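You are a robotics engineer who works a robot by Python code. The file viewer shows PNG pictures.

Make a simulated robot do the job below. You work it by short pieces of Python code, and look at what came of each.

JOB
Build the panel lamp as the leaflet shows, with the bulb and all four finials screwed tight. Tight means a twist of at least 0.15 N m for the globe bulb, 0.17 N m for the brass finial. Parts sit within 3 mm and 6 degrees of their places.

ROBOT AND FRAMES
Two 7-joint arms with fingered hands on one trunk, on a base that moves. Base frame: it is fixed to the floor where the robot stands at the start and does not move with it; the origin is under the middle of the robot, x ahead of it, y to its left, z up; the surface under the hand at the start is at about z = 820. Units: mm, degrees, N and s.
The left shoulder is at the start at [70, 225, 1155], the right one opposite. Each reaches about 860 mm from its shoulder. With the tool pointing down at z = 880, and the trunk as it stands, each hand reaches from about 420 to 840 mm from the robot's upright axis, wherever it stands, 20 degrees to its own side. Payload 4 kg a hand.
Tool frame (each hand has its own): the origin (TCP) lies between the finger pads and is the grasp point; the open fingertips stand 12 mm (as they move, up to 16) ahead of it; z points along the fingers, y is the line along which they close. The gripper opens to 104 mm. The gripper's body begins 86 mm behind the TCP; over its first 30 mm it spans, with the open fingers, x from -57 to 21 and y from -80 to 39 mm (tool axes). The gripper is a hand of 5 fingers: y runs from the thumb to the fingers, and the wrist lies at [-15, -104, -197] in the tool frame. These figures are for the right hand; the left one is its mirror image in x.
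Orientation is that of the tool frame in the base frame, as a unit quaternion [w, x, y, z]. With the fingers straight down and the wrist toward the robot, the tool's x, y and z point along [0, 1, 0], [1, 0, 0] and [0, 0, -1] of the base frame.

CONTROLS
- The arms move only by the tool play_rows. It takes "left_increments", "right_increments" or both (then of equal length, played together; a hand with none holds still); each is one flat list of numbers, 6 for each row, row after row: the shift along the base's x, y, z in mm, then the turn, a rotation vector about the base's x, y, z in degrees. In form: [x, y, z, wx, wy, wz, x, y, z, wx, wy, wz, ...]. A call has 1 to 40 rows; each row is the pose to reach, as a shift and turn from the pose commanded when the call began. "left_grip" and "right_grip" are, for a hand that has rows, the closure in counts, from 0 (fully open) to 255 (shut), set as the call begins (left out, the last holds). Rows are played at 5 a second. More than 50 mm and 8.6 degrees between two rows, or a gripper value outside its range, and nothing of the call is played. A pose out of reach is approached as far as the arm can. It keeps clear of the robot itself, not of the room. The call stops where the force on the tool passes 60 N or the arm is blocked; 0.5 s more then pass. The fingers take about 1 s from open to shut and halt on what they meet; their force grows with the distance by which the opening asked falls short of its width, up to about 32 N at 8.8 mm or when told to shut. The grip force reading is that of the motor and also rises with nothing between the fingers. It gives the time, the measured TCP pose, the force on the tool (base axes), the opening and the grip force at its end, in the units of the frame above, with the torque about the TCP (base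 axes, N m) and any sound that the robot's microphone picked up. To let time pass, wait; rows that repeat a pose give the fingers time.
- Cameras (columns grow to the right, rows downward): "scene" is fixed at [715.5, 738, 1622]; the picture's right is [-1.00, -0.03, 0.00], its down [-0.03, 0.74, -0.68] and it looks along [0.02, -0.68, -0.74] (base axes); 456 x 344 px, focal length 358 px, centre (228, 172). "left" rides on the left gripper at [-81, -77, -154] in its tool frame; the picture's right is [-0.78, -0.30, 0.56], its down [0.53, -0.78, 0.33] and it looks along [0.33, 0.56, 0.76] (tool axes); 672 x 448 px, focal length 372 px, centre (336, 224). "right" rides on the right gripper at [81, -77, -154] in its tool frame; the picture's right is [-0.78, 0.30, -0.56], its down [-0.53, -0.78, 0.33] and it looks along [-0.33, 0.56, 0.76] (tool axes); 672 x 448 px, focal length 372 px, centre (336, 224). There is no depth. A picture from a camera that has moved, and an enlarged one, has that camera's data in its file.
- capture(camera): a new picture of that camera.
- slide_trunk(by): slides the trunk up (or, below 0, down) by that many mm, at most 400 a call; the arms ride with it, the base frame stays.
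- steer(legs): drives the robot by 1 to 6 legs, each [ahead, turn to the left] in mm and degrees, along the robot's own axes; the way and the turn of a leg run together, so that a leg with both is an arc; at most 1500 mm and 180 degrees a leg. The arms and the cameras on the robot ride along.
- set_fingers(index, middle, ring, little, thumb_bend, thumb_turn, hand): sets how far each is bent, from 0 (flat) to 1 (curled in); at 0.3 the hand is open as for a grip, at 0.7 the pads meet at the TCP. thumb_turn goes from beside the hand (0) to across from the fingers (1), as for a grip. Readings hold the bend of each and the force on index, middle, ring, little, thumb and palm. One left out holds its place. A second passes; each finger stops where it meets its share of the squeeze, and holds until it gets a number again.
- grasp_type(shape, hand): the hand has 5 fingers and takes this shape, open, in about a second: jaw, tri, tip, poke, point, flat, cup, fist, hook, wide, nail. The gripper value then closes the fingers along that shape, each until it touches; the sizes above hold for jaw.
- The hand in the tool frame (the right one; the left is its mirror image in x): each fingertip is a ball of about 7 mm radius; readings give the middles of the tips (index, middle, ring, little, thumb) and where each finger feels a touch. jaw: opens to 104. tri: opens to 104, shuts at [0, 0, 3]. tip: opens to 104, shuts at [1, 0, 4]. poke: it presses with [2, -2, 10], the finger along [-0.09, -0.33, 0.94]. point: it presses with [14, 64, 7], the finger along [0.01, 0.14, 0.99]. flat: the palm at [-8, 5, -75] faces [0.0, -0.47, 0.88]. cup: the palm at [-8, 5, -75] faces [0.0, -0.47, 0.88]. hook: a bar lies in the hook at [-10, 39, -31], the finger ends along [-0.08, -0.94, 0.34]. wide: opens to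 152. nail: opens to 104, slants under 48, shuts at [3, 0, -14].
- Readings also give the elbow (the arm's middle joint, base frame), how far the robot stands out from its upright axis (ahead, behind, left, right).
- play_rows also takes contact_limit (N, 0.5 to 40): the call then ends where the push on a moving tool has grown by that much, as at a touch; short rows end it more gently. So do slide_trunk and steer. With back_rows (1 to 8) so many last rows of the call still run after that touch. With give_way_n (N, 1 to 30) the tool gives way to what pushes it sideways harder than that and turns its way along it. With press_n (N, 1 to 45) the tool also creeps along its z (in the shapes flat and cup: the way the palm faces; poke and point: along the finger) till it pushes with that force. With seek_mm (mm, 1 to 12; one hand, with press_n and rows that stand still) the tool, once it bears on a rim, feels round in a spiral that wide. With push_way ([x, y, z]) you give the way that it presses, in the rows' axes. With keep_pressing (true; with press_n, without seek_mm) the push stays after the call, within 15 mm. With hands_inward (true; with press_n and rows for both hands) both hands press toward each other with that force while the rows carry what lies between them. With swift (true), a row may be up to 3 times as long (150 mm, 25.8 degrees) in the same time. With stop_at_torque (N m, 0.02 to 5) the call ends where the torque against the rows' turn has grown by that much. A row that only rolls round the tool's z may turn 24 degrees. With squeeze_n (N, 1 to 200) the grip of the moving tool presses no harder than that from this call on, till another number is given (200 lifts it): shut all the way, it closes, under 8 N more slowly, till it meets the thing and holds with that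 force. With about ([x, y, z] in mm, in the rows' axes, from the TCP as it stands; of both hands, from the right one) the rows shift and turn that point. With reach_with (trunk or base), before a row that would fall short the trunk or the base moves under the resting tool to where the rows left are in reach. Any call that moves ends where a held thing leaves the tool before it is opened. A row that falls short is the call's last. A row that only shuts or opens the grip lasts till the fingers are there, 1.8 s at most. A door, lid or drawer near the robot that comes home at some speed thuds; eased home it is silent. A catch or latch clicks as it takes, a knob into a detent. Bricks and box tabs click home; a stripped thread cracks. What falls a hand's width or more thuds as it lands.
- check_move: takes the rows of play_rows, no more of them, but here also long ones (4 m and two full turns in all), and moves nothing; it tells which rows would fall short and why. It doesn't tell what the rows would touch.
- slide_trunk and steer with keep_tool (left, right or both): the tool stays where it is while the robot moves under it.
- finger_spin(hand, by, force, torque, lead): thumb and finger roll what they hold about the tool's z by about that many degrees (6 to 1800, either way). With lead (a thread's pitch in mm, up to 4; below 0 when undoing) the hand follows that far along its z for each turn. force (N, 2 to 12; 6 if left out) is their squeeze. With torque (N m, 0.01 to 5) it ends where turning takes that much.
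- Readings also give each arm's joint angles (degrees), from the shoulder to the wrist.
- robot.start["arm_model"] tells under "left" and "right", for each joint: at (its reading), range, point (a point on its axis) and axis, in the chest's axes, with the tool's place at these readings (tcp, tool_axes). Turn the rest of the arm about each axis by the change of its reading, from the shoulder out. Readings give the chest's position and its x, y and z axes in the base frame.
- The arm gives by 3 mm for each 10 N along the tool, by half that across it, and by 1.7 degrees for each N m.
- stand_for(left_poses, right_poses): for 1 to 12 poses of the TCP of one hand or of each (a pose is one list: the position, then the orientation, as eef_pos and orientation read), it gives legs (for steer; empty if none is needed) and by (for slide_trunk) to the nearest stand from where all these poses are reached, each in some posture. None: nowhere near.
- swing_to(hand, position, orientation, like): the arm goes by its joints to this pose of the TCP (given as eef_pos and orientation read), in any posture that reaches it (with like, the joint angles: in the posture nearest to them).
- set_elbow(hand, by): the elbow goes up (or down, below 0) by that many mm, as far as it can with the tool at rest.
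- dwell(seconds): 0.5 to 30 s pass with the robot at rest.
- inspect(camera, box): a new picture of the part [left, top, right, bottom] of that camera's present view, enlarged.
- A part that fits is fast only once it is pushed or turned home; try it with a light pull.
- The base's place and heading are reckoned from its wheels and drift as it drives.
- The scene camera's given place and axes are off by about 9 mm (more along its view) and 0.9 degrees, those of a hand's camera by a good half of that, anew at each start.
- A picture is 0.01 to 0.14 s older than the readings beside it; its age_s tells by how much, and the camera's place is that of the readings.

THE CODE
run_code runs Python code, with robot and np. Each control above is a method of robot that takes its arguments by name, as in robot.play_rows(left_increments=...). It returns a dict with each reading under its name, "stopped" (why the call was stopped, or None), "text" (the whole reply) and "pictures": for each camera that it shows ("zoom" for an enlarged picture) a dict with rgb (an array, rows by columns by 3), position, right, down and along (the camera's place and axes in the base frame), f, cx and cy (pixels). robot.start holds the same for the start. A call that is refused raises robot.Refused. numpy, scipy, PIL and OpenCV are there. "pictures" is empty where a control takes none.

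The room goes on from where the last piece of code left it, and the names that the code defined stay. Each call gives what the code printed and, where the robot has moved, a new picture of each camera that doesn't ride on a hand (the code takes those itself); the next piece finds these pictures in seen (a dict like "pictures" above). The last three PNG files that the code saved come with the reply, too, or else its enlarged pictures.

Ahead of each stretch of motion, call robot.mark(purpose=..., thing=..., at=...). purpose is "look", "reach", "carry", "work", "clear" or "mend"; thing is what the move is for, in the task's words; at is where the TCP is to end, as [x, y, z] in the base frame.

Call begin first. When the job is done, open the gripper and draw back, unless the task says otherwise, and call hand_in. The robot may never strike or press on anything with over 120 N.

Request:
begin()

```text
The code runs in /workdir/runs/start0.
t: 0.0
left_eef_pos: [605.9, 163.6, 1126.2]
left_orientation: [0.0, 0.707, 0.707, 0.0]
left_contact_force: [0.1, 0.0, -0.2]
left_wrist_torque: [-0.03, 0.01, -0.02]
left_opening: 103.9
left_grasp_force: 0.1
left_shape: jaw
left_bend: [0.3, 0.3, 0.3, 0.3, 0.3, 0.97]
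left_finger forces: [0.1, 0.0, 0.1, 0.0, 0.1, 0.0]
left_fingertips: [[-6.1, 57.6, 3.1], [11.1, 59.5, 4.8], [27.3, 59.5, 0.2], [43.1, 57.0, -19.1], [-0.5, -58.6, 2.0]]
left_joint angles: [73.3, 19.8, -30.4, 94.0, 36.2, -115.2, 33.5]
left_elbow: [377.5, 324.2, 1081.0]
right_eef_pos: [520.2, -303.2, 1073.7]
right_orientation: [0.001, 0.707, 0.707, 0.0]
right_contact_force: [0.4, -0.8, -0.2]
right_wrist_torque: [0.01, -0.01, -0.03]
right_opening: 103.5
right_grasp_force: 0.1
right_shape: jaw
right_bend: [0.3, 0.3, 0.3, 0.3, 0.3, 0.97]
right_finger forces: [0.0, 0.1, 0.1, 0.0, 0.0, 0.0]
right_fingertips: [[5.8, 57.9, 3.4], [-11.3, 58.8, 4.2], [-28.1, 59.3, 0.8], [-43.6, 57.5, -18.9], [0.3, -58.8, 1.8]]
right_joint angles: [52.8, 42.4, -13.1, 115.5, 49.6, -114.4, 29.0]
right_elbow: [279.1, -442.6, 1021.3]
trunk travel left (down, up): [-650.0, 290.0]
robot x, y, heading: [-0.8, 5.1, 0.0]
stands out: [683.0, 270.0, 402.0, 524.0]
chest position: [0.6, -0.4, 1155.6]
chest axes: [[1.0, 0.0, -0.0002], [0.0, 1.0, 0.0001], [0.0002, -0.0001, 1.0]]
at 0 s; pictures: scene
```

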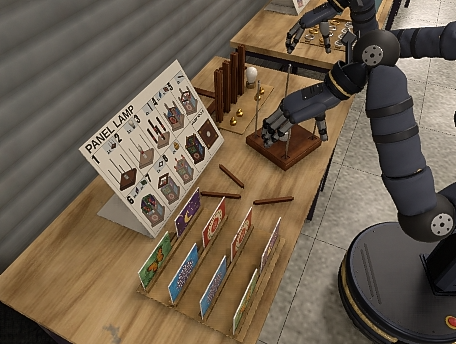

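```python
from PIL import Image
import json
print(robot.start.keys())
print(robot.start['arm_model'])
def save(p,name,scale=1):
    im=Image.fromarray(np.asarray(p['rgb']).astype(np.uint8))
    if scale!=1: im=im.resize((int(im.width*scale),int(im.height*scale)),Image.LANCZOS)
    im.save(name)
r=robot.inspect(camera='scene',box=[70,50,230,240])
print(r['text'])
p=r['pictures']['zoom']; print(p['rgb'].shape,{k:v for k,v in p.items() if k!='rgb'})
save(p,'a.png')
r=robot.capture(camera='left'); save(r['pictures']['left'],'b.png')
r=robot.capture(camera='right'); save(r['pictures']['right'],'c.png')
```

```text
dict_keys(['stopped', 'text', 't', 'left_eef_pos', 'left_orientation', 'left_contact_force', 'left_wrist_torque', 'left_opening', 'left_grasp_force', 'left_shape', 'left_bend', 'left_finger forces', 'left_fingertips', 'left_joint angles', 'left_elbow', 'right_eef_pos', 'right_orientation', 'right_contact_force', 'right_wrist_torque', 'right_opening', 'right_grasp_force', 'right_shape', 'right_bend', 'right_finger forces', 'right_fingertips', 'right_joint angles', 'right_elbow', 'trunk travel left (down, up)', 'robot x, y, heading', 'stands out', 'chest position', 'chest axes', 'pictures', 'arm_model'])
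{'left': {'at': [73.35, 19.77, -30.45, 94.02, 36.24, -115.17, 33.49], 'range': [[-66.0, 170.0], [-23.0, 147.0], [-147.0, 147.0], [2.0, 144.0], [-164.0, 164.0], [-115.0, 115.0], [-172.0, 172.0]], 'point': [[69.8, 155.1, 0.1], [69.8, 225.1, 0.1], [159.0, 258.6, -26.6], [375.5, 327.1, -73.3], [428.5, 283.7, 1.1], [501.6, 178.4, 168.5], [534.7, 178.4, 124.6]], 'axis': [[0.0, -1.0, 0.0001], [0.2864, 0.0001, 0.9581], [-0.9017, -0.3382, 0.2695], [0.1342, -0.8113, -0.5689], [-0.3468, 0.4994, -0.7939], [-0.4405, -0.834, -0.3322], [-0.6019, -0.0001, 0.7985]], 'slides': [False, False, False, False, False, False, False], 'tcp': [606.1, 163.4, -28.7], 'tool_axes': [[-0.0002, 1.0, 0.0], [1.0, 0.0002, 0.0002], [0.0002, 0.0, -1.0]]}, 'right': {'at': [52.79, 42.39, -13.08, 115.53, 49.61, -114.41, 29.01], 'range': [[-66.0, 170.0], [-23.0, 147.0], [-147.0, 147.0], [2.0, 144.0], [-164.0, 164.0], [-115.0, 115.0], [-172.0, 172.0]], 'point': [[69.8, -154.9, 0.1], [69.8, -224.9, 0.1], [128.0, -291.7, -44.1], [278.1, -444.1, -133.5], [333.3, -411.0, -55.4], [415.0, -318.0, 115.2], [448.1, -318.0, 71.3]], 'axis': [[0.0, -1.0, 0.0001], [-0.6045, 0.0, -0.7966], [0.5883, -0.6742, -0.4464], [-0.3864, -0.7193, 0.5773], [0.3874, 0.4414, 0.8094], [0.3871, -0.8747, 0.2917], [0.6018, 0.0, -0.7987]], 'slides': [False, False, False, False, False, False, False], 'tcp': [519.4, -303.0, -82.1], 'tool_axes': [[0.0002, 1.0, 0.0001], [1.0, -0.0002, -0.0001], [-0.0001, 0.0001, -1.0]]}}
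1.81 times; it has an f, cx and cy of its own
(344, 456, 3) {'position': array([ 715.5,  738. , 1622. ]), 'right': array([-0.9994, -0.0341,  0.    ]), 'down': array([-0.0252,  0.7361, -0.6764]), 'along': array([ 0.0231, -0.676 , -0.7365]), 'f': 648.9, 'cx': 369.2, 'cy': 220.9, 'age_s': 0.029}
at 0 s; pictures: a.png, b.png, c.png
```

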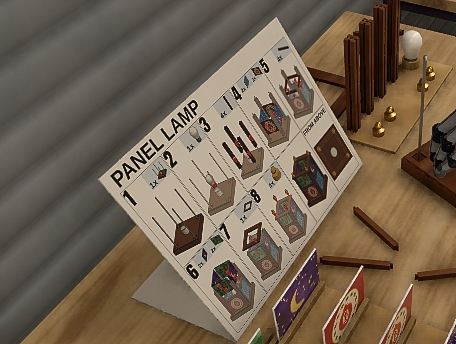

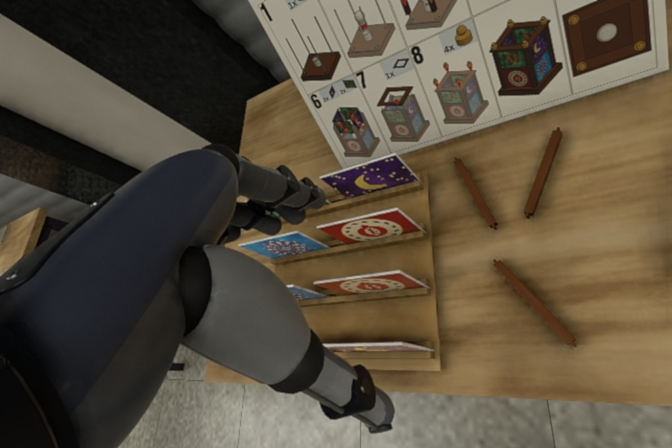

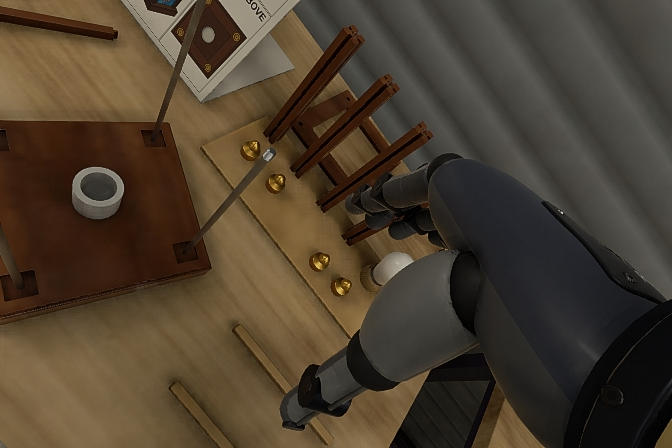

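```python
def zoom(cam,box,name,scale=1):
    r=robot.inspect(camera=cam,box=box); p=r['pictures']['zoom']; save(p,name,scale); print(r['text'].split('\n')[0]); return p
z1=zoom('scene',[80,120,160,190],'a.png',2)
z2=zoom('scene',[125,80,205,150],'b.png',2)
z3=zoom('scene',[120,160,200,235],'c.png',2)
```

```text
4.91 times; it has an f, cx and cy of its own
4.91 times; it has an f, cx and cy of its own
4.59 times; it has an f, cx and cy of its own
at 0 s; pictures: a.png, b.png, c.png
```

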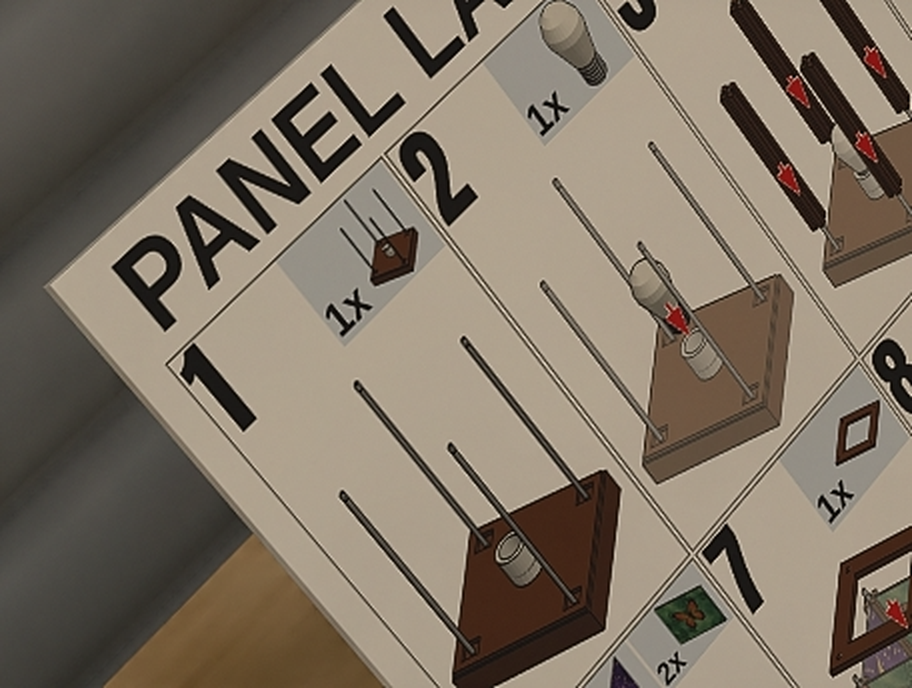

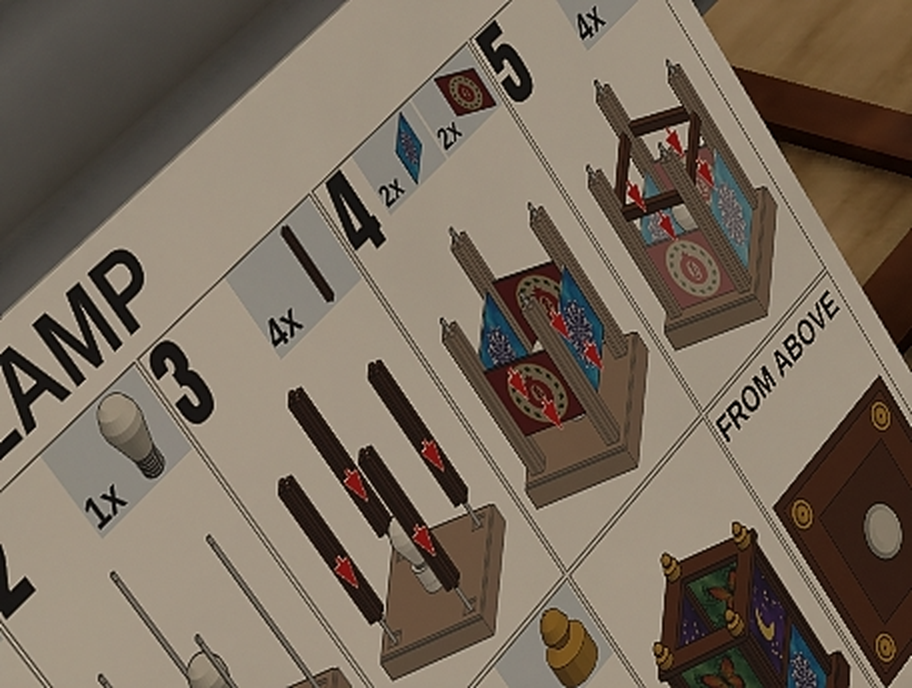

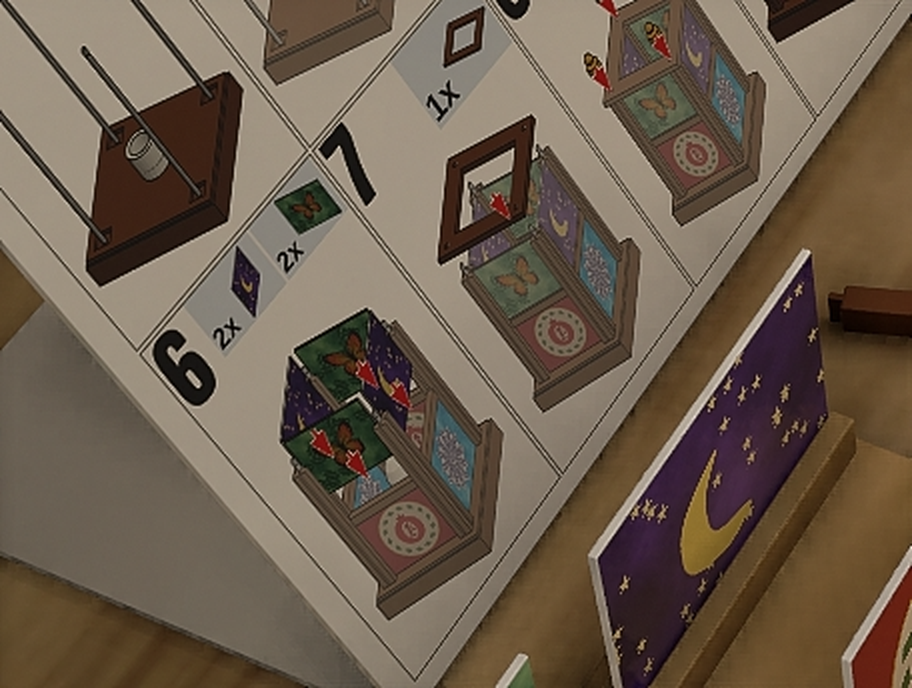

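```python
import cv2
def mosaic(cam,box,S=6):
    # returns big image with S times magnification over box, and camera dict
    base=robot.capture(camera=cam)['pictures'][cam]
    H,W=base['rgb'].shape[:2]
    tw,th=W/S,H/S
    l,t,rr,b=box
    out=np.zeros((int((b-t)*S),int((rr-l)*S),3),np.uint8)
    f0,cx0,cy0=base['f'],base['cx'],base['cy']
    ys=np.arange(t,b,th-3); xs=np.arange(l,rr,tw-3)
    for y in ys:
        for x in xs:
            x0=min(x,W-tw);y0=min(y,H-th)
            p=robot.inspect(camera=cam,box=[float(x0),float(y0),float(x0+tw),float(y0+th)])['pictures']['zoom']
            k=p['f']/f0
            # zoom px u -> base px: (u-cx)/k+cx0 ; -> mosaic (bp-l)*S
            A=np.array([[S/k,0,(cx0-p['cx']/k-l)*S],[0,S/k,(cy0-p['cy']/k-t)*S]])
            A[0,2]+=0.5*S/k-0.5; A[1,2]+=0.5*S/k-0.5
            w=cv2.warpAffine(p['rgb'].astype(np.uint8),A,(out.shape[1],out.shape[0]),flags=cv2.INTER_LINEAR,borderMode=cv2.BORDER_REPLICATE)
            m=cv2.warpAffine(np.ones(p['rgb'].shape[:2],np.uint8),A,(out.shape[1],out.shape[0]),flags=cv2.INTER_NEAREST)
            out[m>0]=w[m>0]
    d=dict(base); d['rgb']=out; d['f']=f0*S; d['cx']=(cx0-l)*S; d['cy']=(cy0-t)*S
    return d
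import time
t0=time.time()
M=mosaic('scene',[0,0,456,344])
print(time.time()-t0, M['rgb'].shape)
Image.fromarray(M['rgb']).save('scene0_full.png')
src=np.float32([[80,149],[178,60],[224,141],[154,238]])*6
dst=np.float32([[0,0],[1600,0],[1600,1100],[0,1100]])
Hm=cv2.getPerspectiveTransform(src,dst)
L=cv2.warpPerspective(M['rgb'],Hm,(1600,1100),flags=cv2.INTER_CUBIC)
Image.fromarray(L).save('a.png')
Image.fromarray(M['rgb'][30*6:200*6,170*6:345*6]).save('b.png')
Image.fromarray(M['rgb'][150*6:344*6,125*6:315*6]).save('c.png')
```

```text
42.221532106399536 (2064, 2736, 3)
at 0 s; pictures: a.png, b.png, c.png
```

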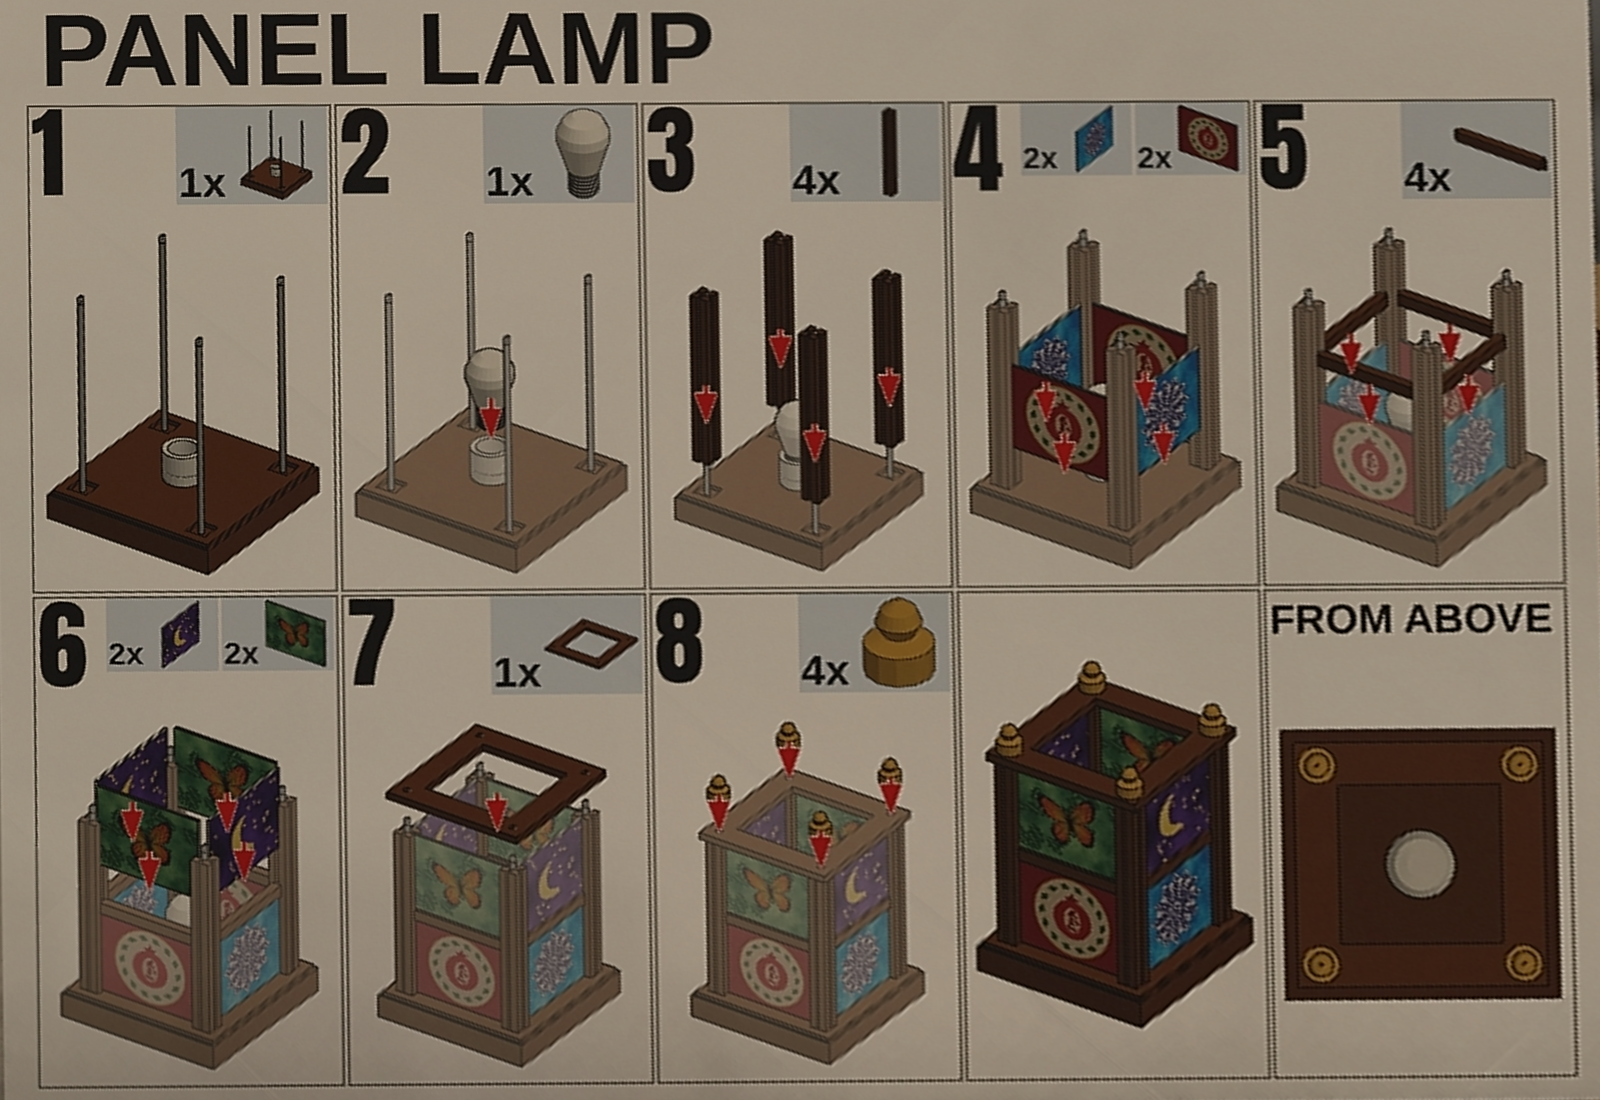

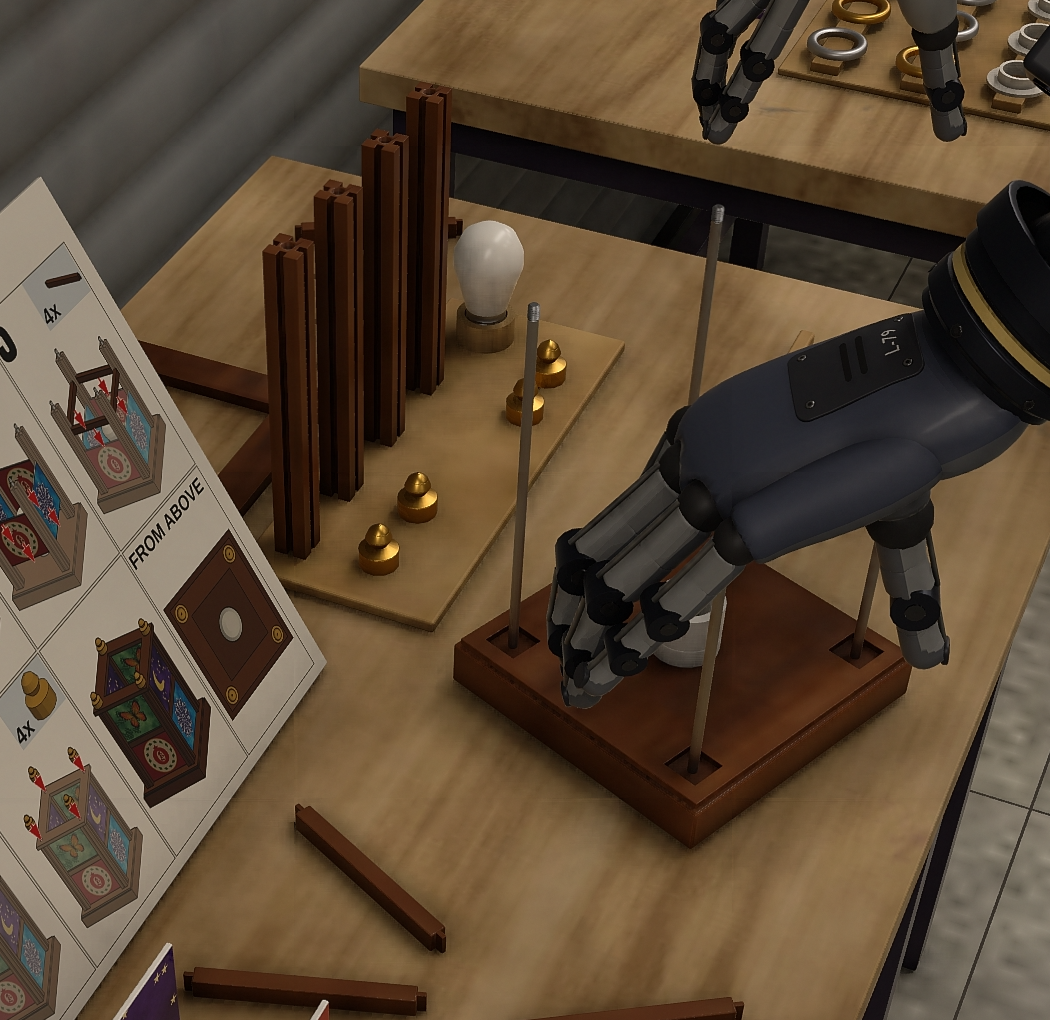

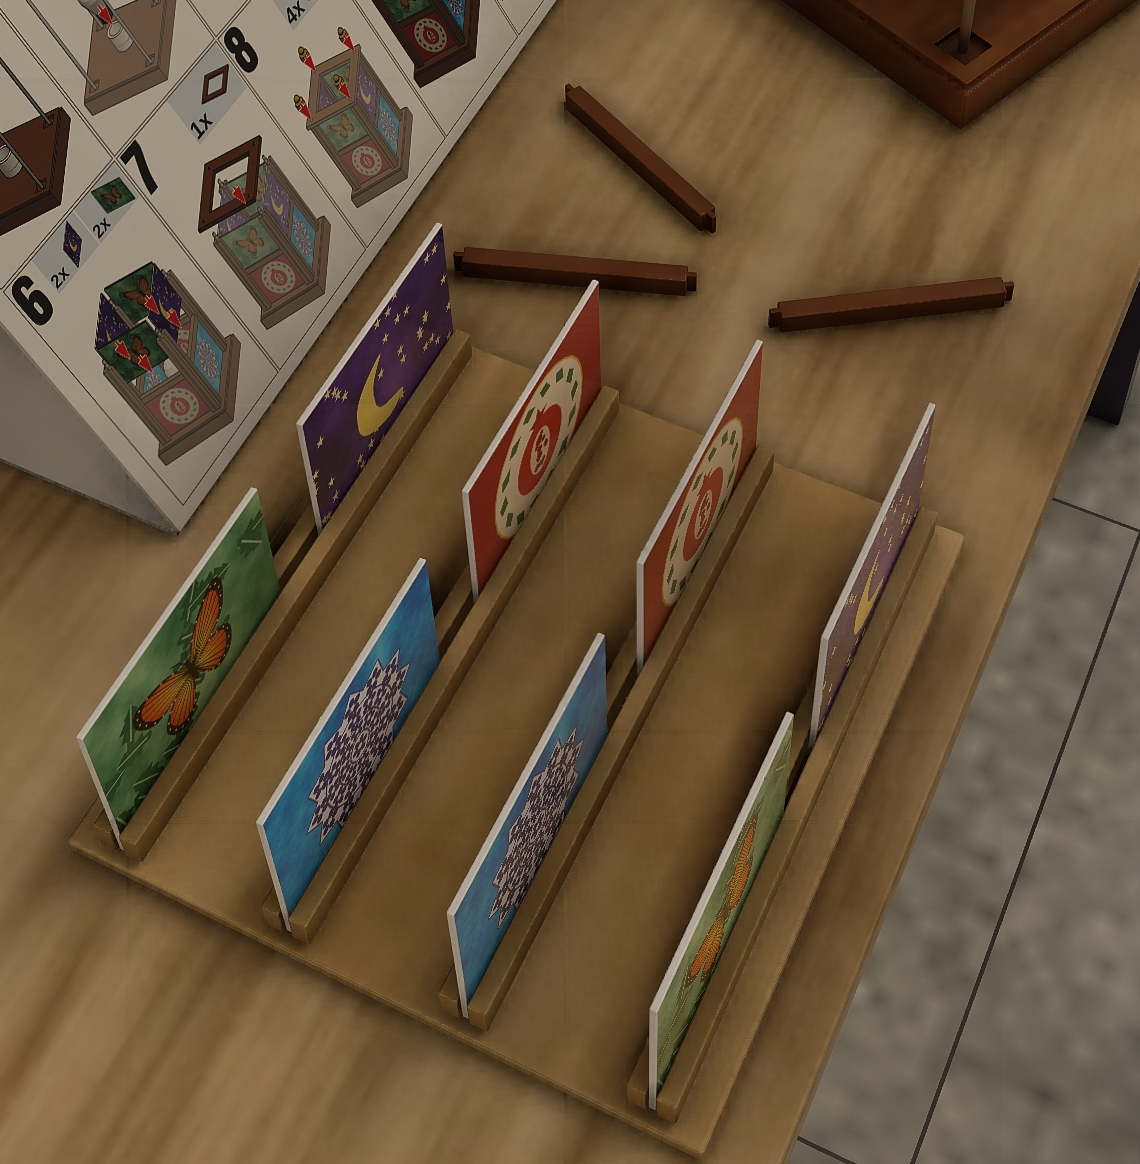

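```python
S0=M
t0=time.time()
R0=mosaic('right',[0,0,672,448],S=3)
L0=mosaic('left',[0,0,672,448],S=3)
print(time.time()-t0)
Image.fromarray(R0['rgb']).save('a.png'); Image.fromarray(L0['rgb']).save('b.png')
for c in (S0,R0,L0): print({k:v for k,v in c.items() if k!='rgb'})
print(robot.dwell.__doc__)
```

```text
34.25174570083618
{'position': array([ 715.5,  738. , 1622. ]), 'right': array([-0.9994, -0.0341,  0.    ]), 'down': array([-0.0252,  0.7361, -0.6764]), 'along': array([ 0.0231, -0.676 , -0.7365]), 'f': 2150.3999999999996, 'cx': 1368.0, 'cy': 1032.0, 'age_s': 0.029}
{'position': array([ 442.6, -220.7, 1226.8]), 'right': array([ 0.2959, -0.7768,  0.5559]), 'down': array([-0.7773, -0.5341, -0.3326]), 'along': array([ 0.5554, -0.3337, -0.7618]), 'f': 1115.4, 'cx': 1008.0, 'cy': 672.0, 'age_s': 0.031}
{'position': array([ 529.6,   82.4, 1278.7]), 'right': array([-0.2974, -0.7751, -0.5576]), 'down': array([-0.7756,  0.5366, -0.3323]), 'along': array([ 0.5567,  0.3336, -0.7607]), 'f': 1115.4, 'cx': 1008.0, 'cy': 672.0, 'age_s': 0.046}
None
at 0 s; pictures: none, as the robot has not moved
```

View /workdir/runs/start0/a.png

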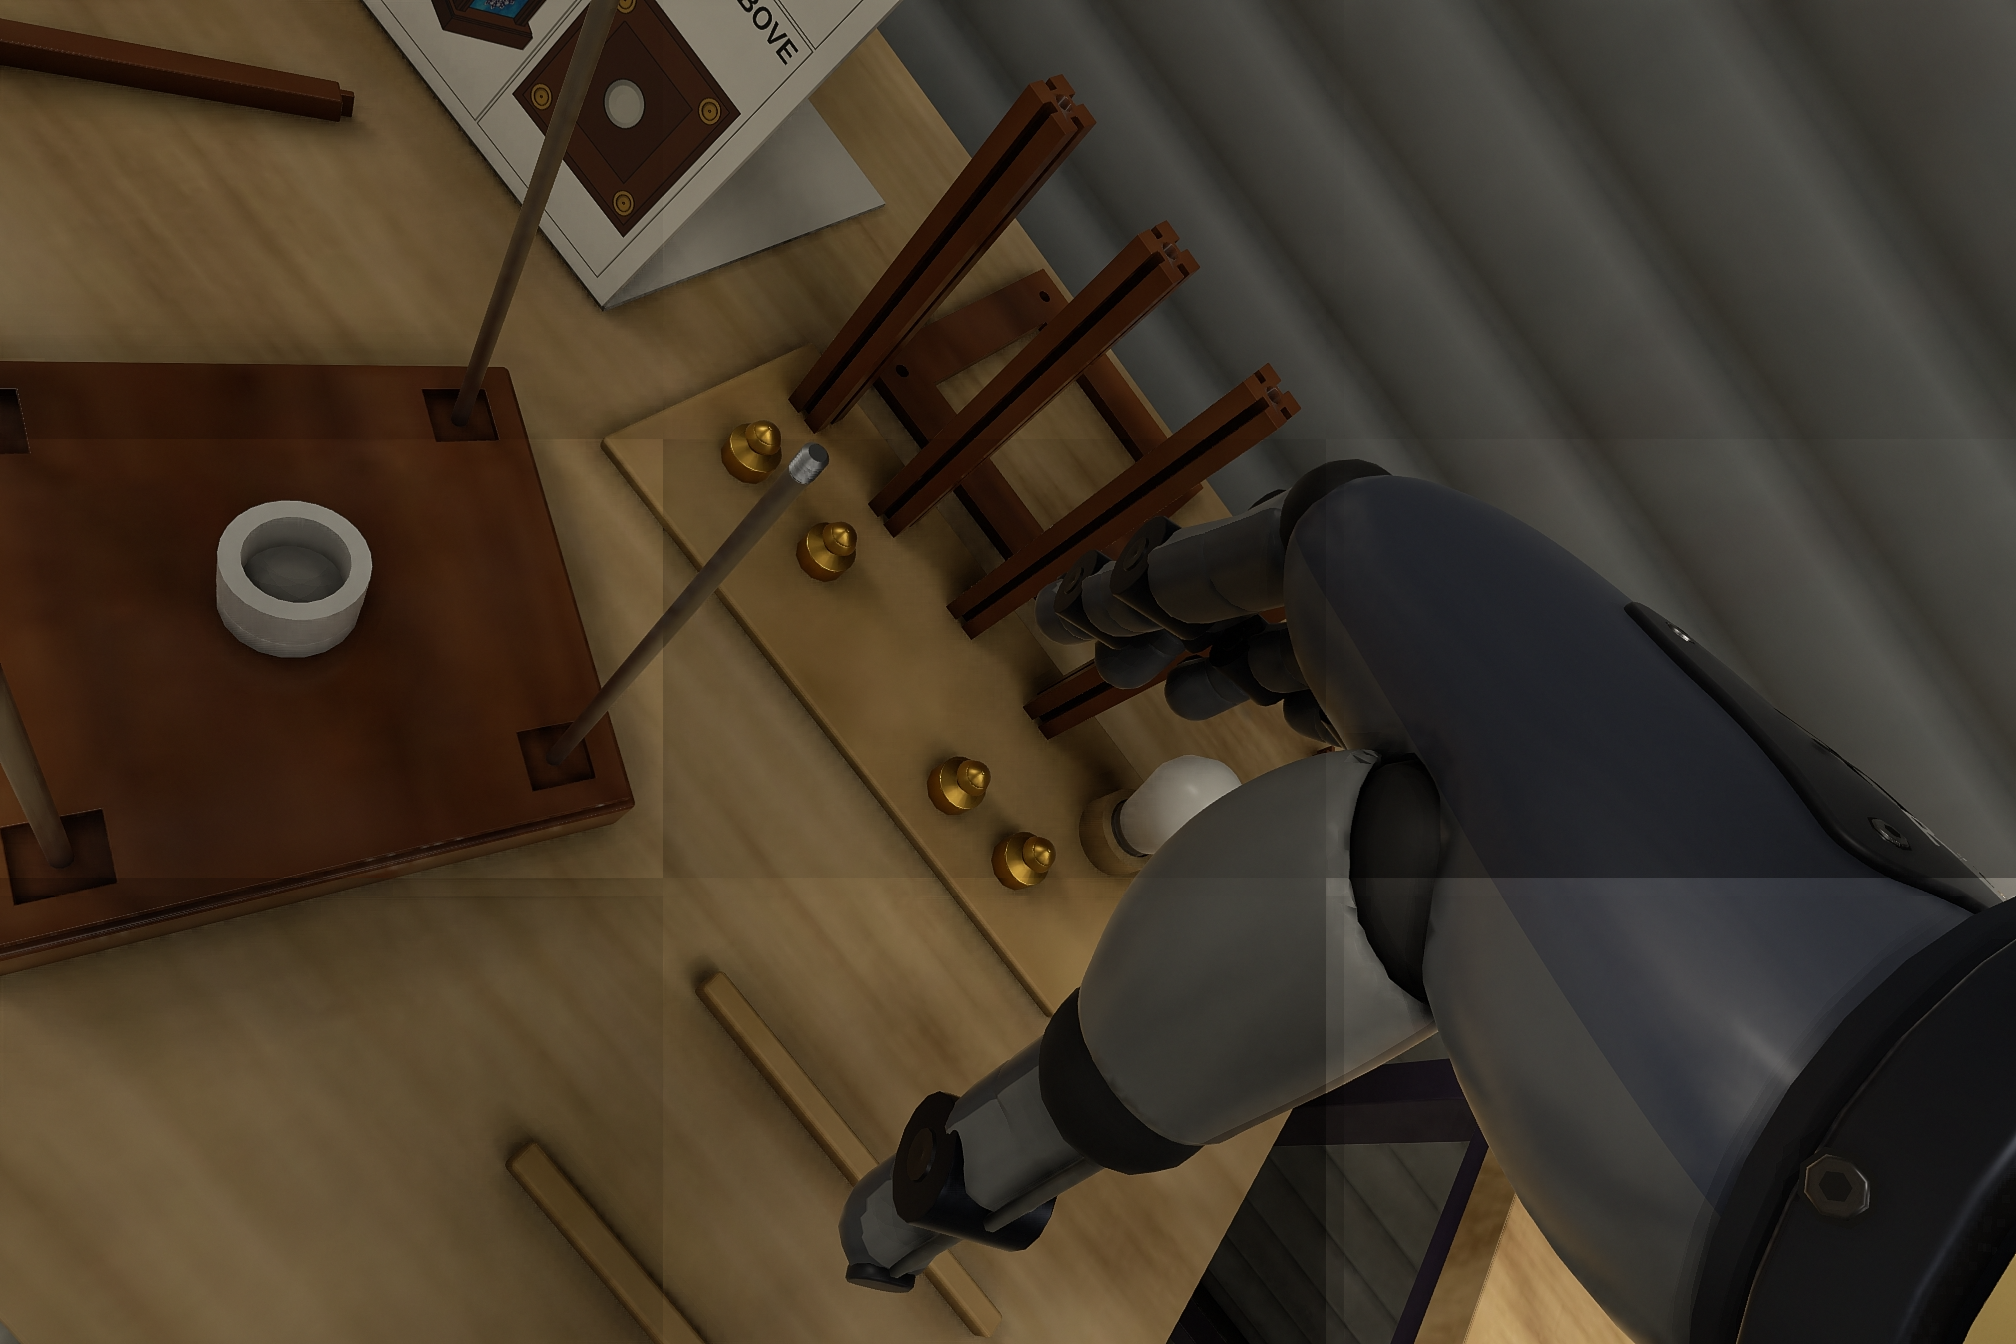

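View /workdir/runs/start0/b.png

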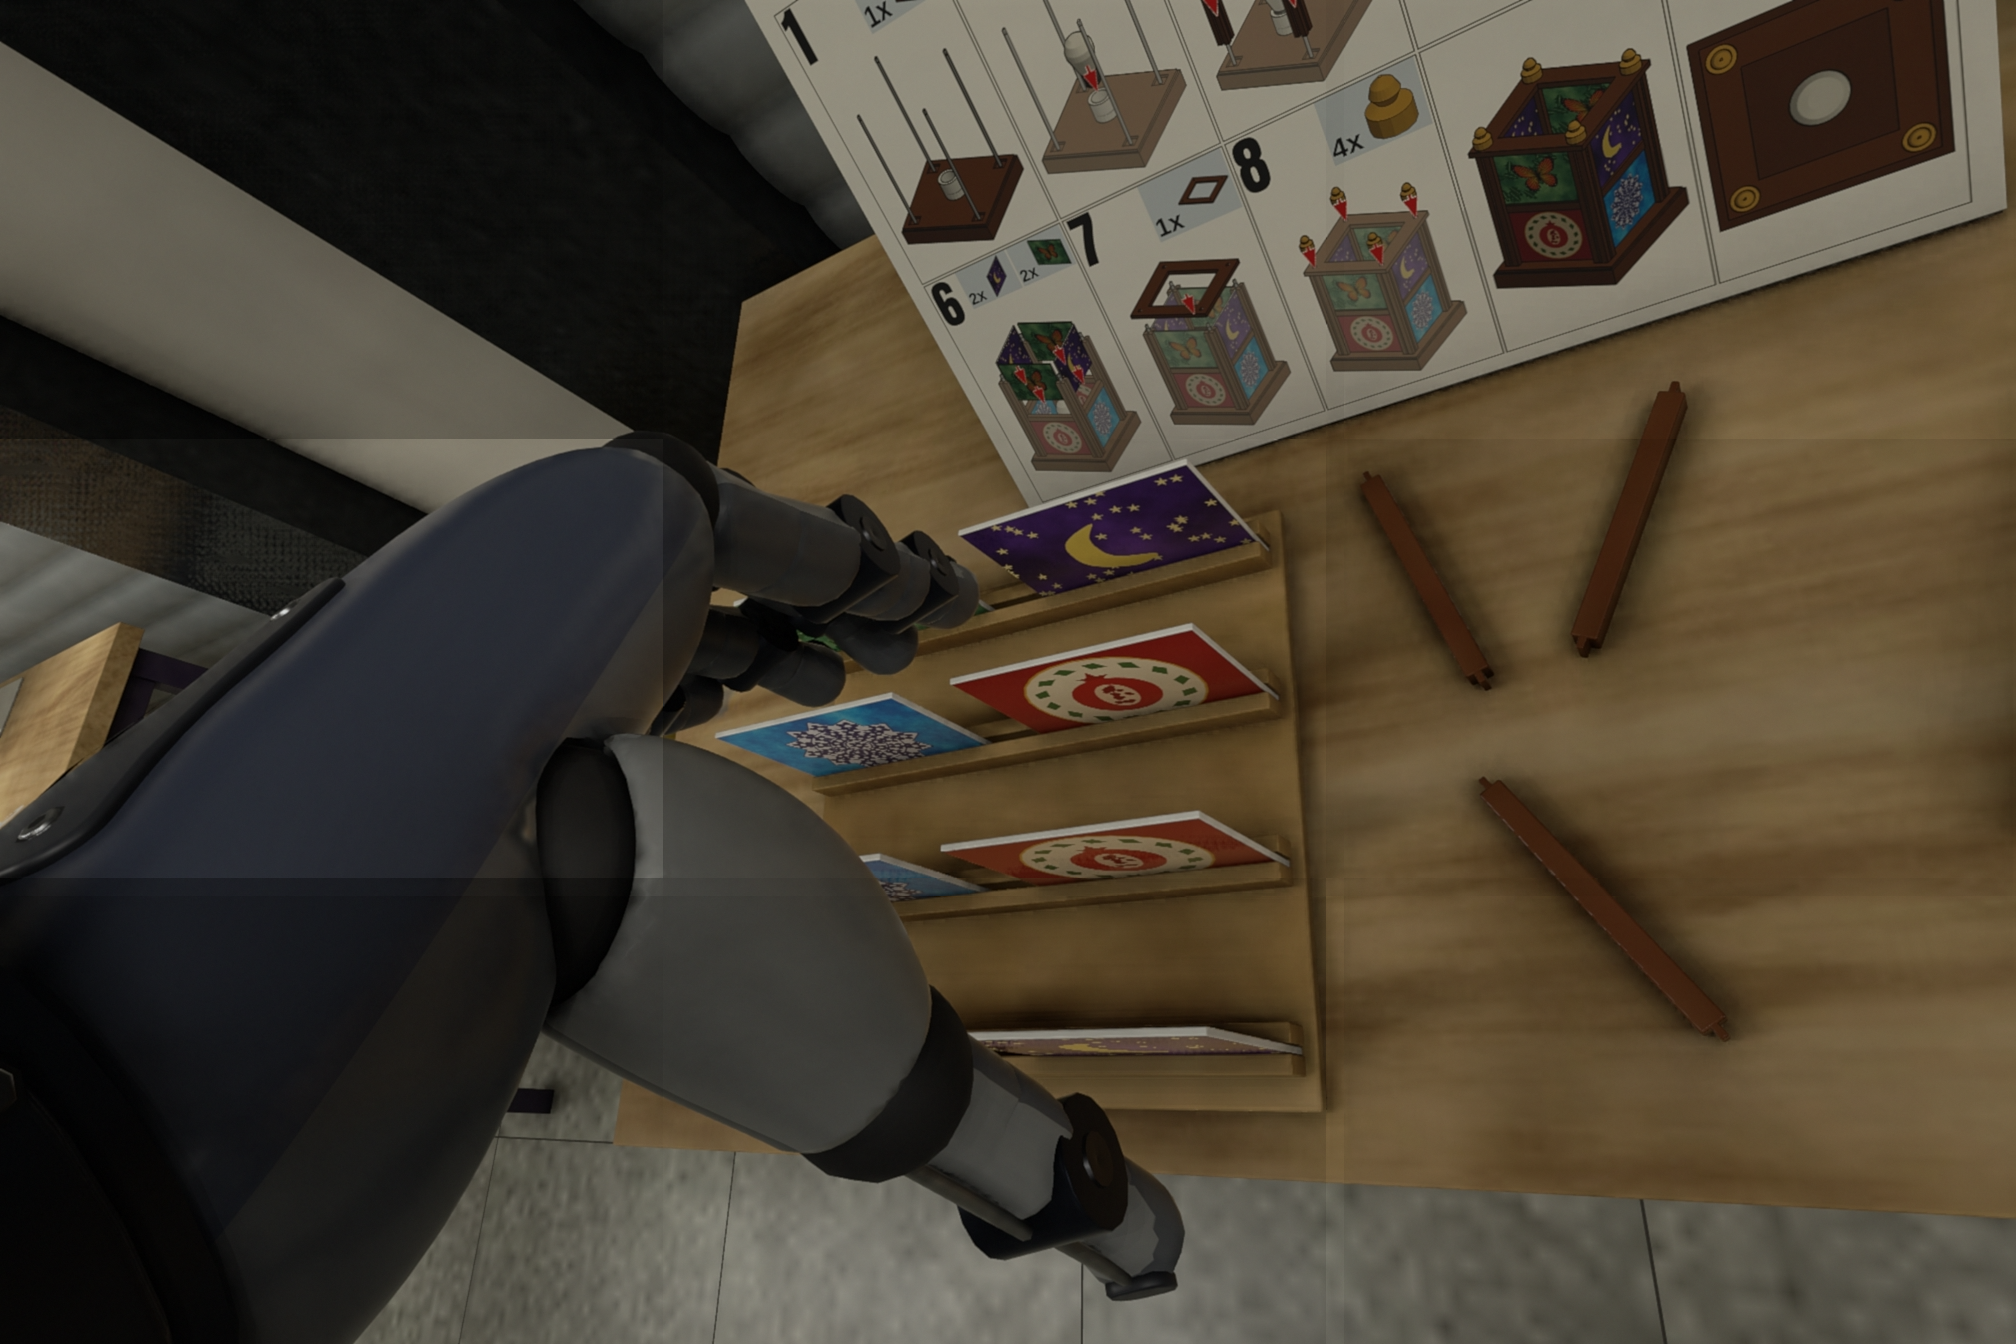

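```python
def zoomc(cam,cx,cy,S=6):
    W,H=(456,344) if cam=='scene' else (672,448)
    tw,th=W/S,H/S
    x0=min(max(cx-tw/2,0),W-tw); y0=min(max(cy-th/2,0),H-th)
    return robot.inspect(camera=cam,box=[float(x0),float(y0),float(x0+tw),float(y0+th)])['pictures']['zoom']
p=zoomc('left',510,212); save(p,'a.png',2)
p=zoomc('left',505,150); save(p,'b.png',2)
p=zoomc('left',535,300,4); save(p,'c.png',2)
```

```text
at 0 s; pictures: a.png, b.png, c.png
```

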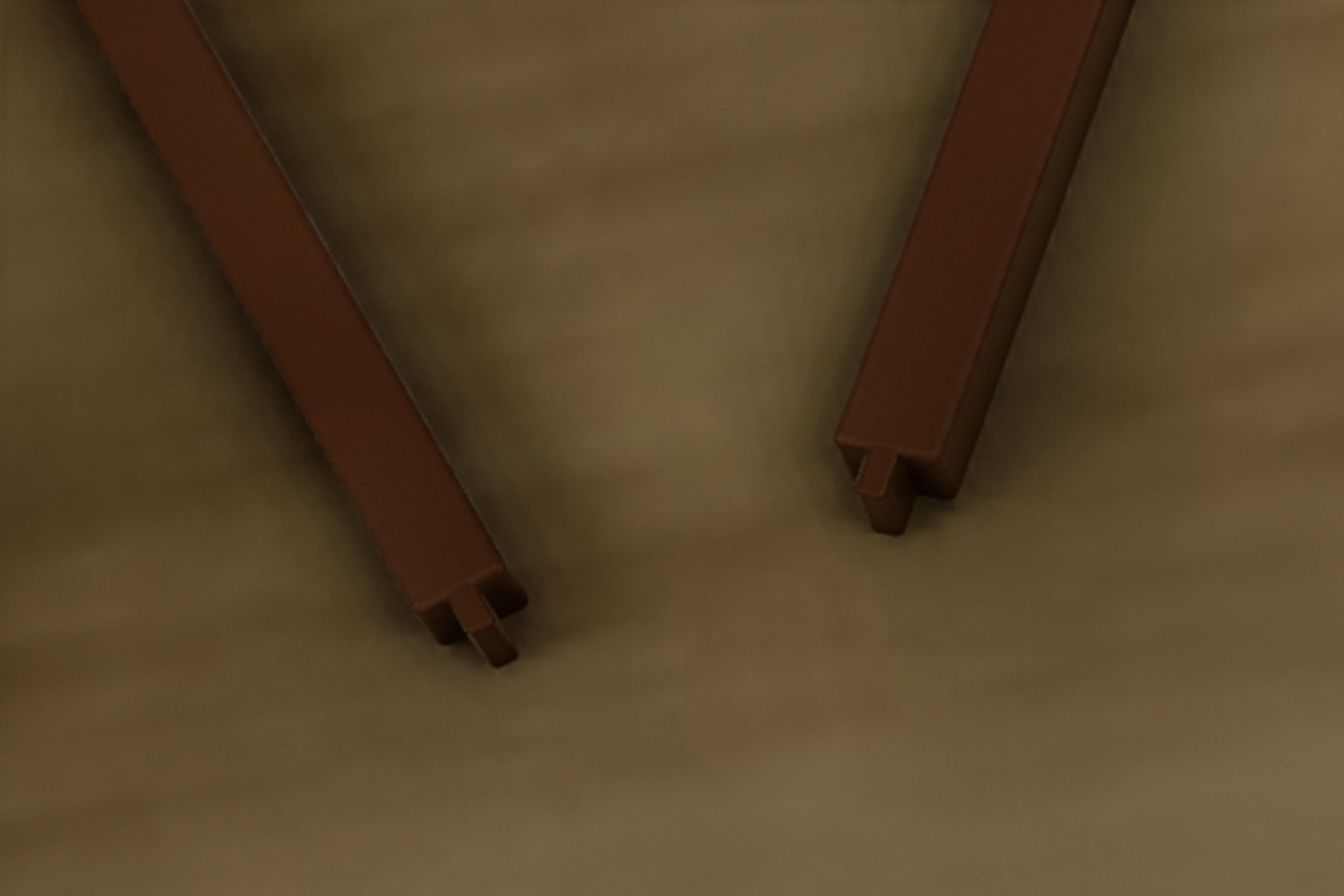

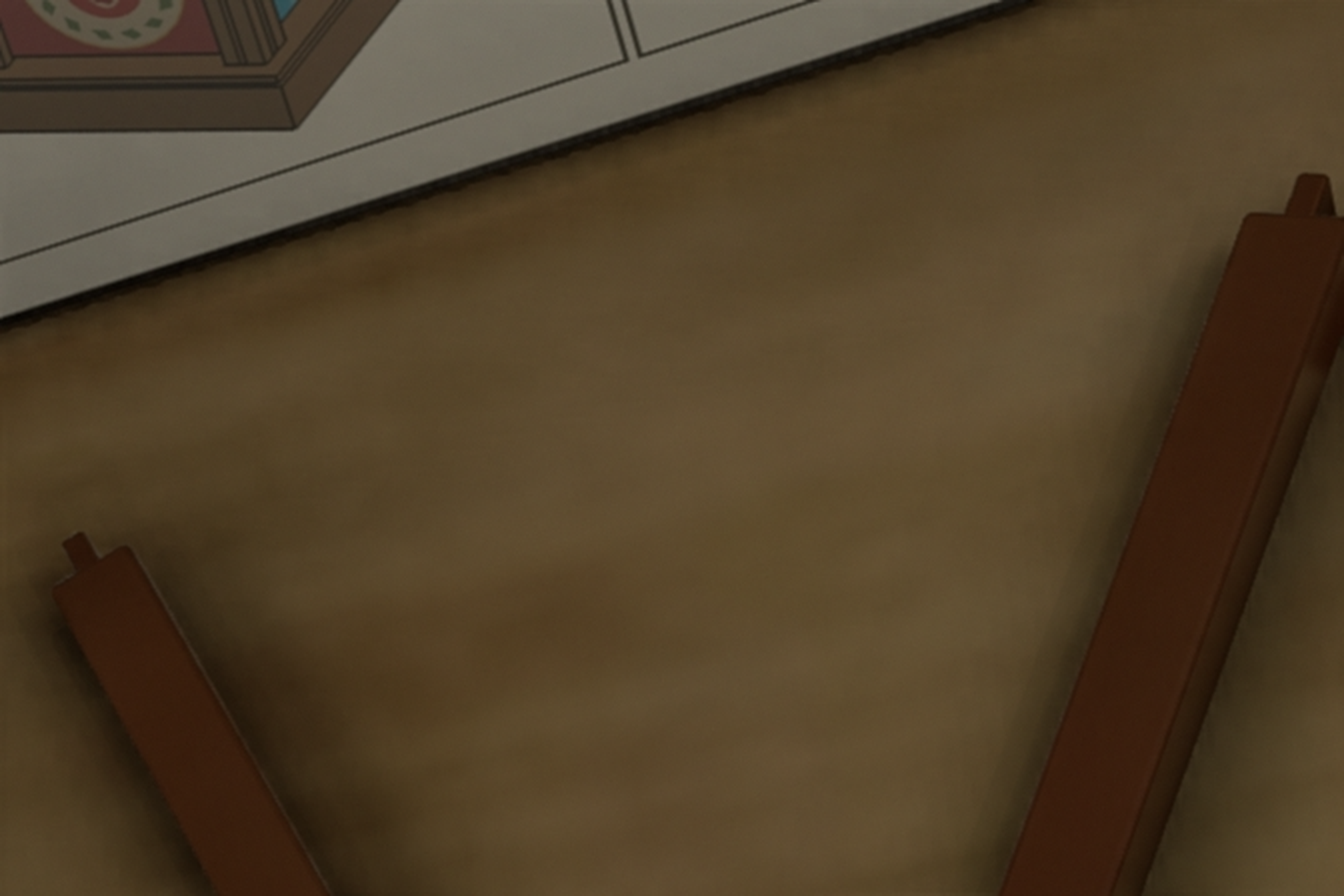

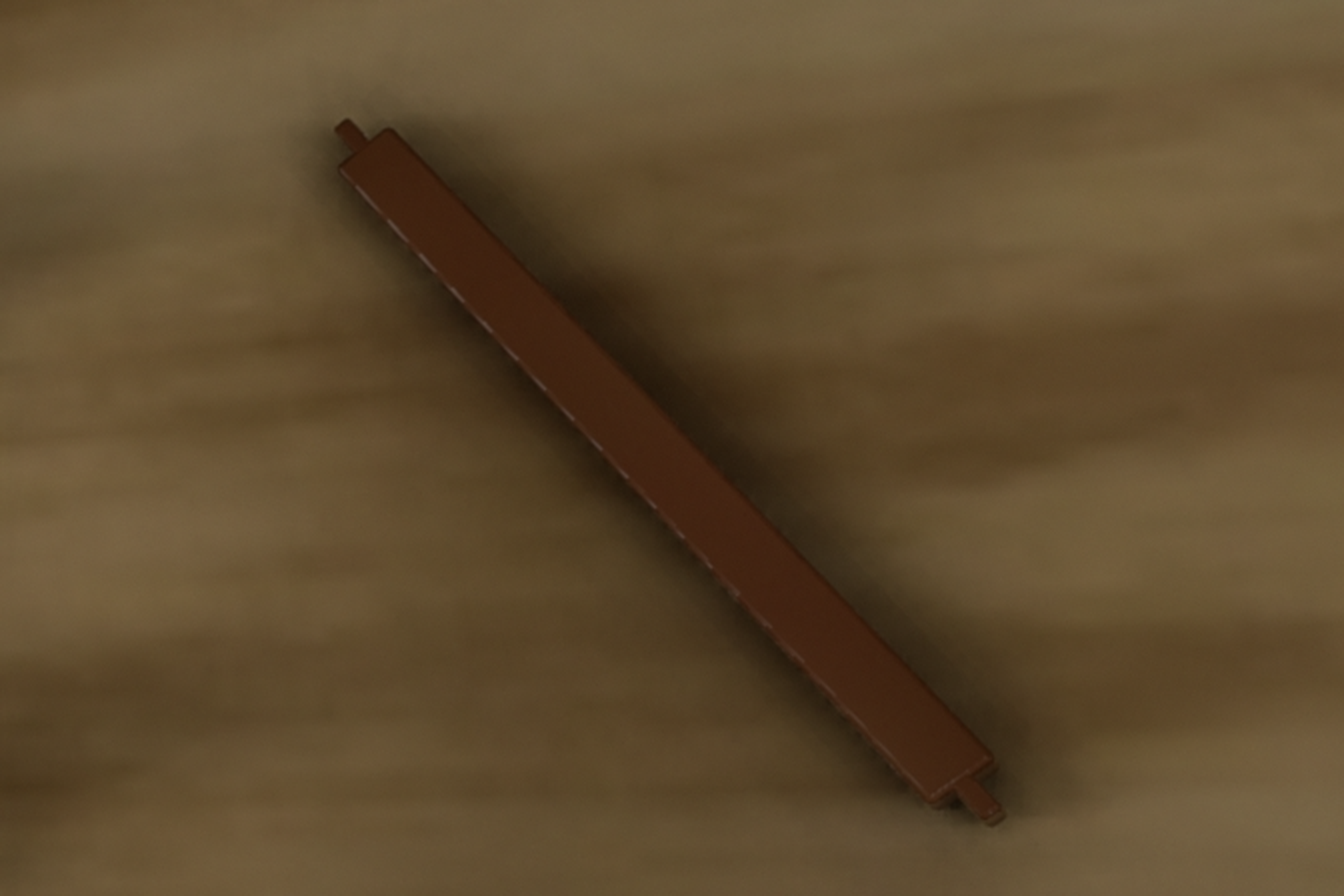

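```python
from scipy.spatial.transform import Rotation as Rot
from scipy.optimize import least_squares
np.set_printoptions(precision=2,suppress=True,linewidth=160)
def ray(c,u,v):
    d=np.array(c['along'])+np.array(c['right'])*(u-c['cx'])/c['f']+np.array(c['down'])*(v-c['cy'])/c['f']
    return np.array(c['position'],float),d/np.linalg.norm(d)
def onz(c,u,v,z):
    o,d=ray(c,u,v); return o+d*(z-o[2])/d[2]
def proj(c,P):
    P=np.asarray(P,float)-np.array(c['position'])
    z=P@np.array(c['along'])
    return np.stack([c['cx']+c['f']*(P@np.array(c['right']))/z, c['cy']+c['f']*(P@np.array(c['down']))/z],-1)
def tri(obs):
    A=np.zeros((3,3));b=np.zeros(3)
    for c,u,v in obs:
        o,d=ray(c,u,v); Mx=np.eye(3)-np.outer(d,d); A+=Mx;b+=Mx@o
    P=np.linalg.solve(A,b)
    res=[]
    for c,u,v in obs:
        o,d=ray(c,u,v); w=P-o; res.append(np.linalg.norm(w-d*(w@d)))
    return P,np.array(res)
# scene coordinates from crops
sb=lambda x,y:(S0,x+170*6,y+30*6)
sc=lambda x,y:(S0,x+125*6,y+150*6)
rr=lambda x,y:(R0,x,y)
ll=lambda x,y:(L0,x,y)
pts={'rodFar_base':[sb(513,645),rr(458,422)],
'rodNear_base':[sb(857,657),rr(62,862)],
'rodRight_top':[sb(718,208),rr(818,457)],
'post1top':[sb(289,244),rr(1063,101)],
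'post2top':[sb(338,189),rr(1170,250)],
'post3top':[sb(385,139),rr(1273,394)],
'fin1':[sb(378,524),rr(768,432)],
'fin2':[sb(418,472),rr(846,534)],
'fin4':[sb(550,339),rr(1046,854)],
'traycorner':[sb(433,626),rr(603,441)],
'leaf_br':[sb(326,664),rr(603,306),ll(2005,208)],
'railA_far':[sc(568,87),rr(352,93),ll(1675,384)],
'pan_moon_far_R':[sc(440,225),ll(1187,461)],
'pan_moon_far_L':[sc(300,424),ll(961,534)],
'pan_red2_R':[sc(596,282),ll(1191,627)],
'pan_red2_L':[sc(465,490),ll(952,682)],
'pan_red3_R':[sc(759,342),ll(1198,815)],
'pan_red3_L':[sc(640,560),ll(942,849)],
'pan_moon4_R':[sc(932,405),ll(1206,1030)],
'blue2_R':[sc(423,560),ll(891,695)],
'blue2_L':[sc(260,822),ll(717,735)],
'rackcorner':[sc(963,536),ll(1323,1108)],
}
for k,o in pts.items():
    P,res=tri(o); print(k,P,res)
```

```text
rodFar_base [ 665.4  -147.98  838.22] [12.44 12.44]
rodNear_base [ 481.73 -144.85  833.16] [14.04 14.04]
rodRight_top [ 571.18 -235.98 1055.48] [11.28 11.28]
post1top [ 783.28 -251.94 1019.72] [8.3 8.3]
post2top [ 759.46 -304.58 1021.12] [8.22 8.22]
post3top [ 735.24 -355.74 1022.61] [8.48 8.48]
fin1 [ 738.89 -239.55  847.34] [10.87 10.87]
fin2 [ 716.75 -287.16  849.13] [11.37 11.37]
fin4 [ 635.95 -420.23  853.88] [12.11 12.11]
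traycorner [ 708.28 -188.46  816.23] [12.66 12.66]
leaf_br [ 771.43 -155.33  817.61] [16.57  9.01  9.27]
railA_far [781.38 -38.49 822.44] [16.15  8.92  8.92]
pan_moon_far_R [820.2  136.58 915.56] [10.51 10.51]
pan_moon_far_L [866.54 242.15 914.14] [9.62 9.62]
pan_red2_R [752.42 166.49 914.98] [10.5 10.5]
pan_red2_L [798.71 271.86 914.24] [9.7 9.7]
pan_red3_R [684.75 195.95 913.12] [10.44 10.44]
pan_red3_L [730.4  301.93 914.17] [9.73 9.73]
pan_moon4_R [616.31 225.7  911.37] [10.66 10.66]
blue2_R [812.34 303.57 914.38] [10. 10.]
blue2_L [858.69 409.64 913.59] [9.51 9.51]
rackcorner [593.63 228.42 818.13] [11. 11.]
at 0 s; pictures: none, as the robot has not moved
```

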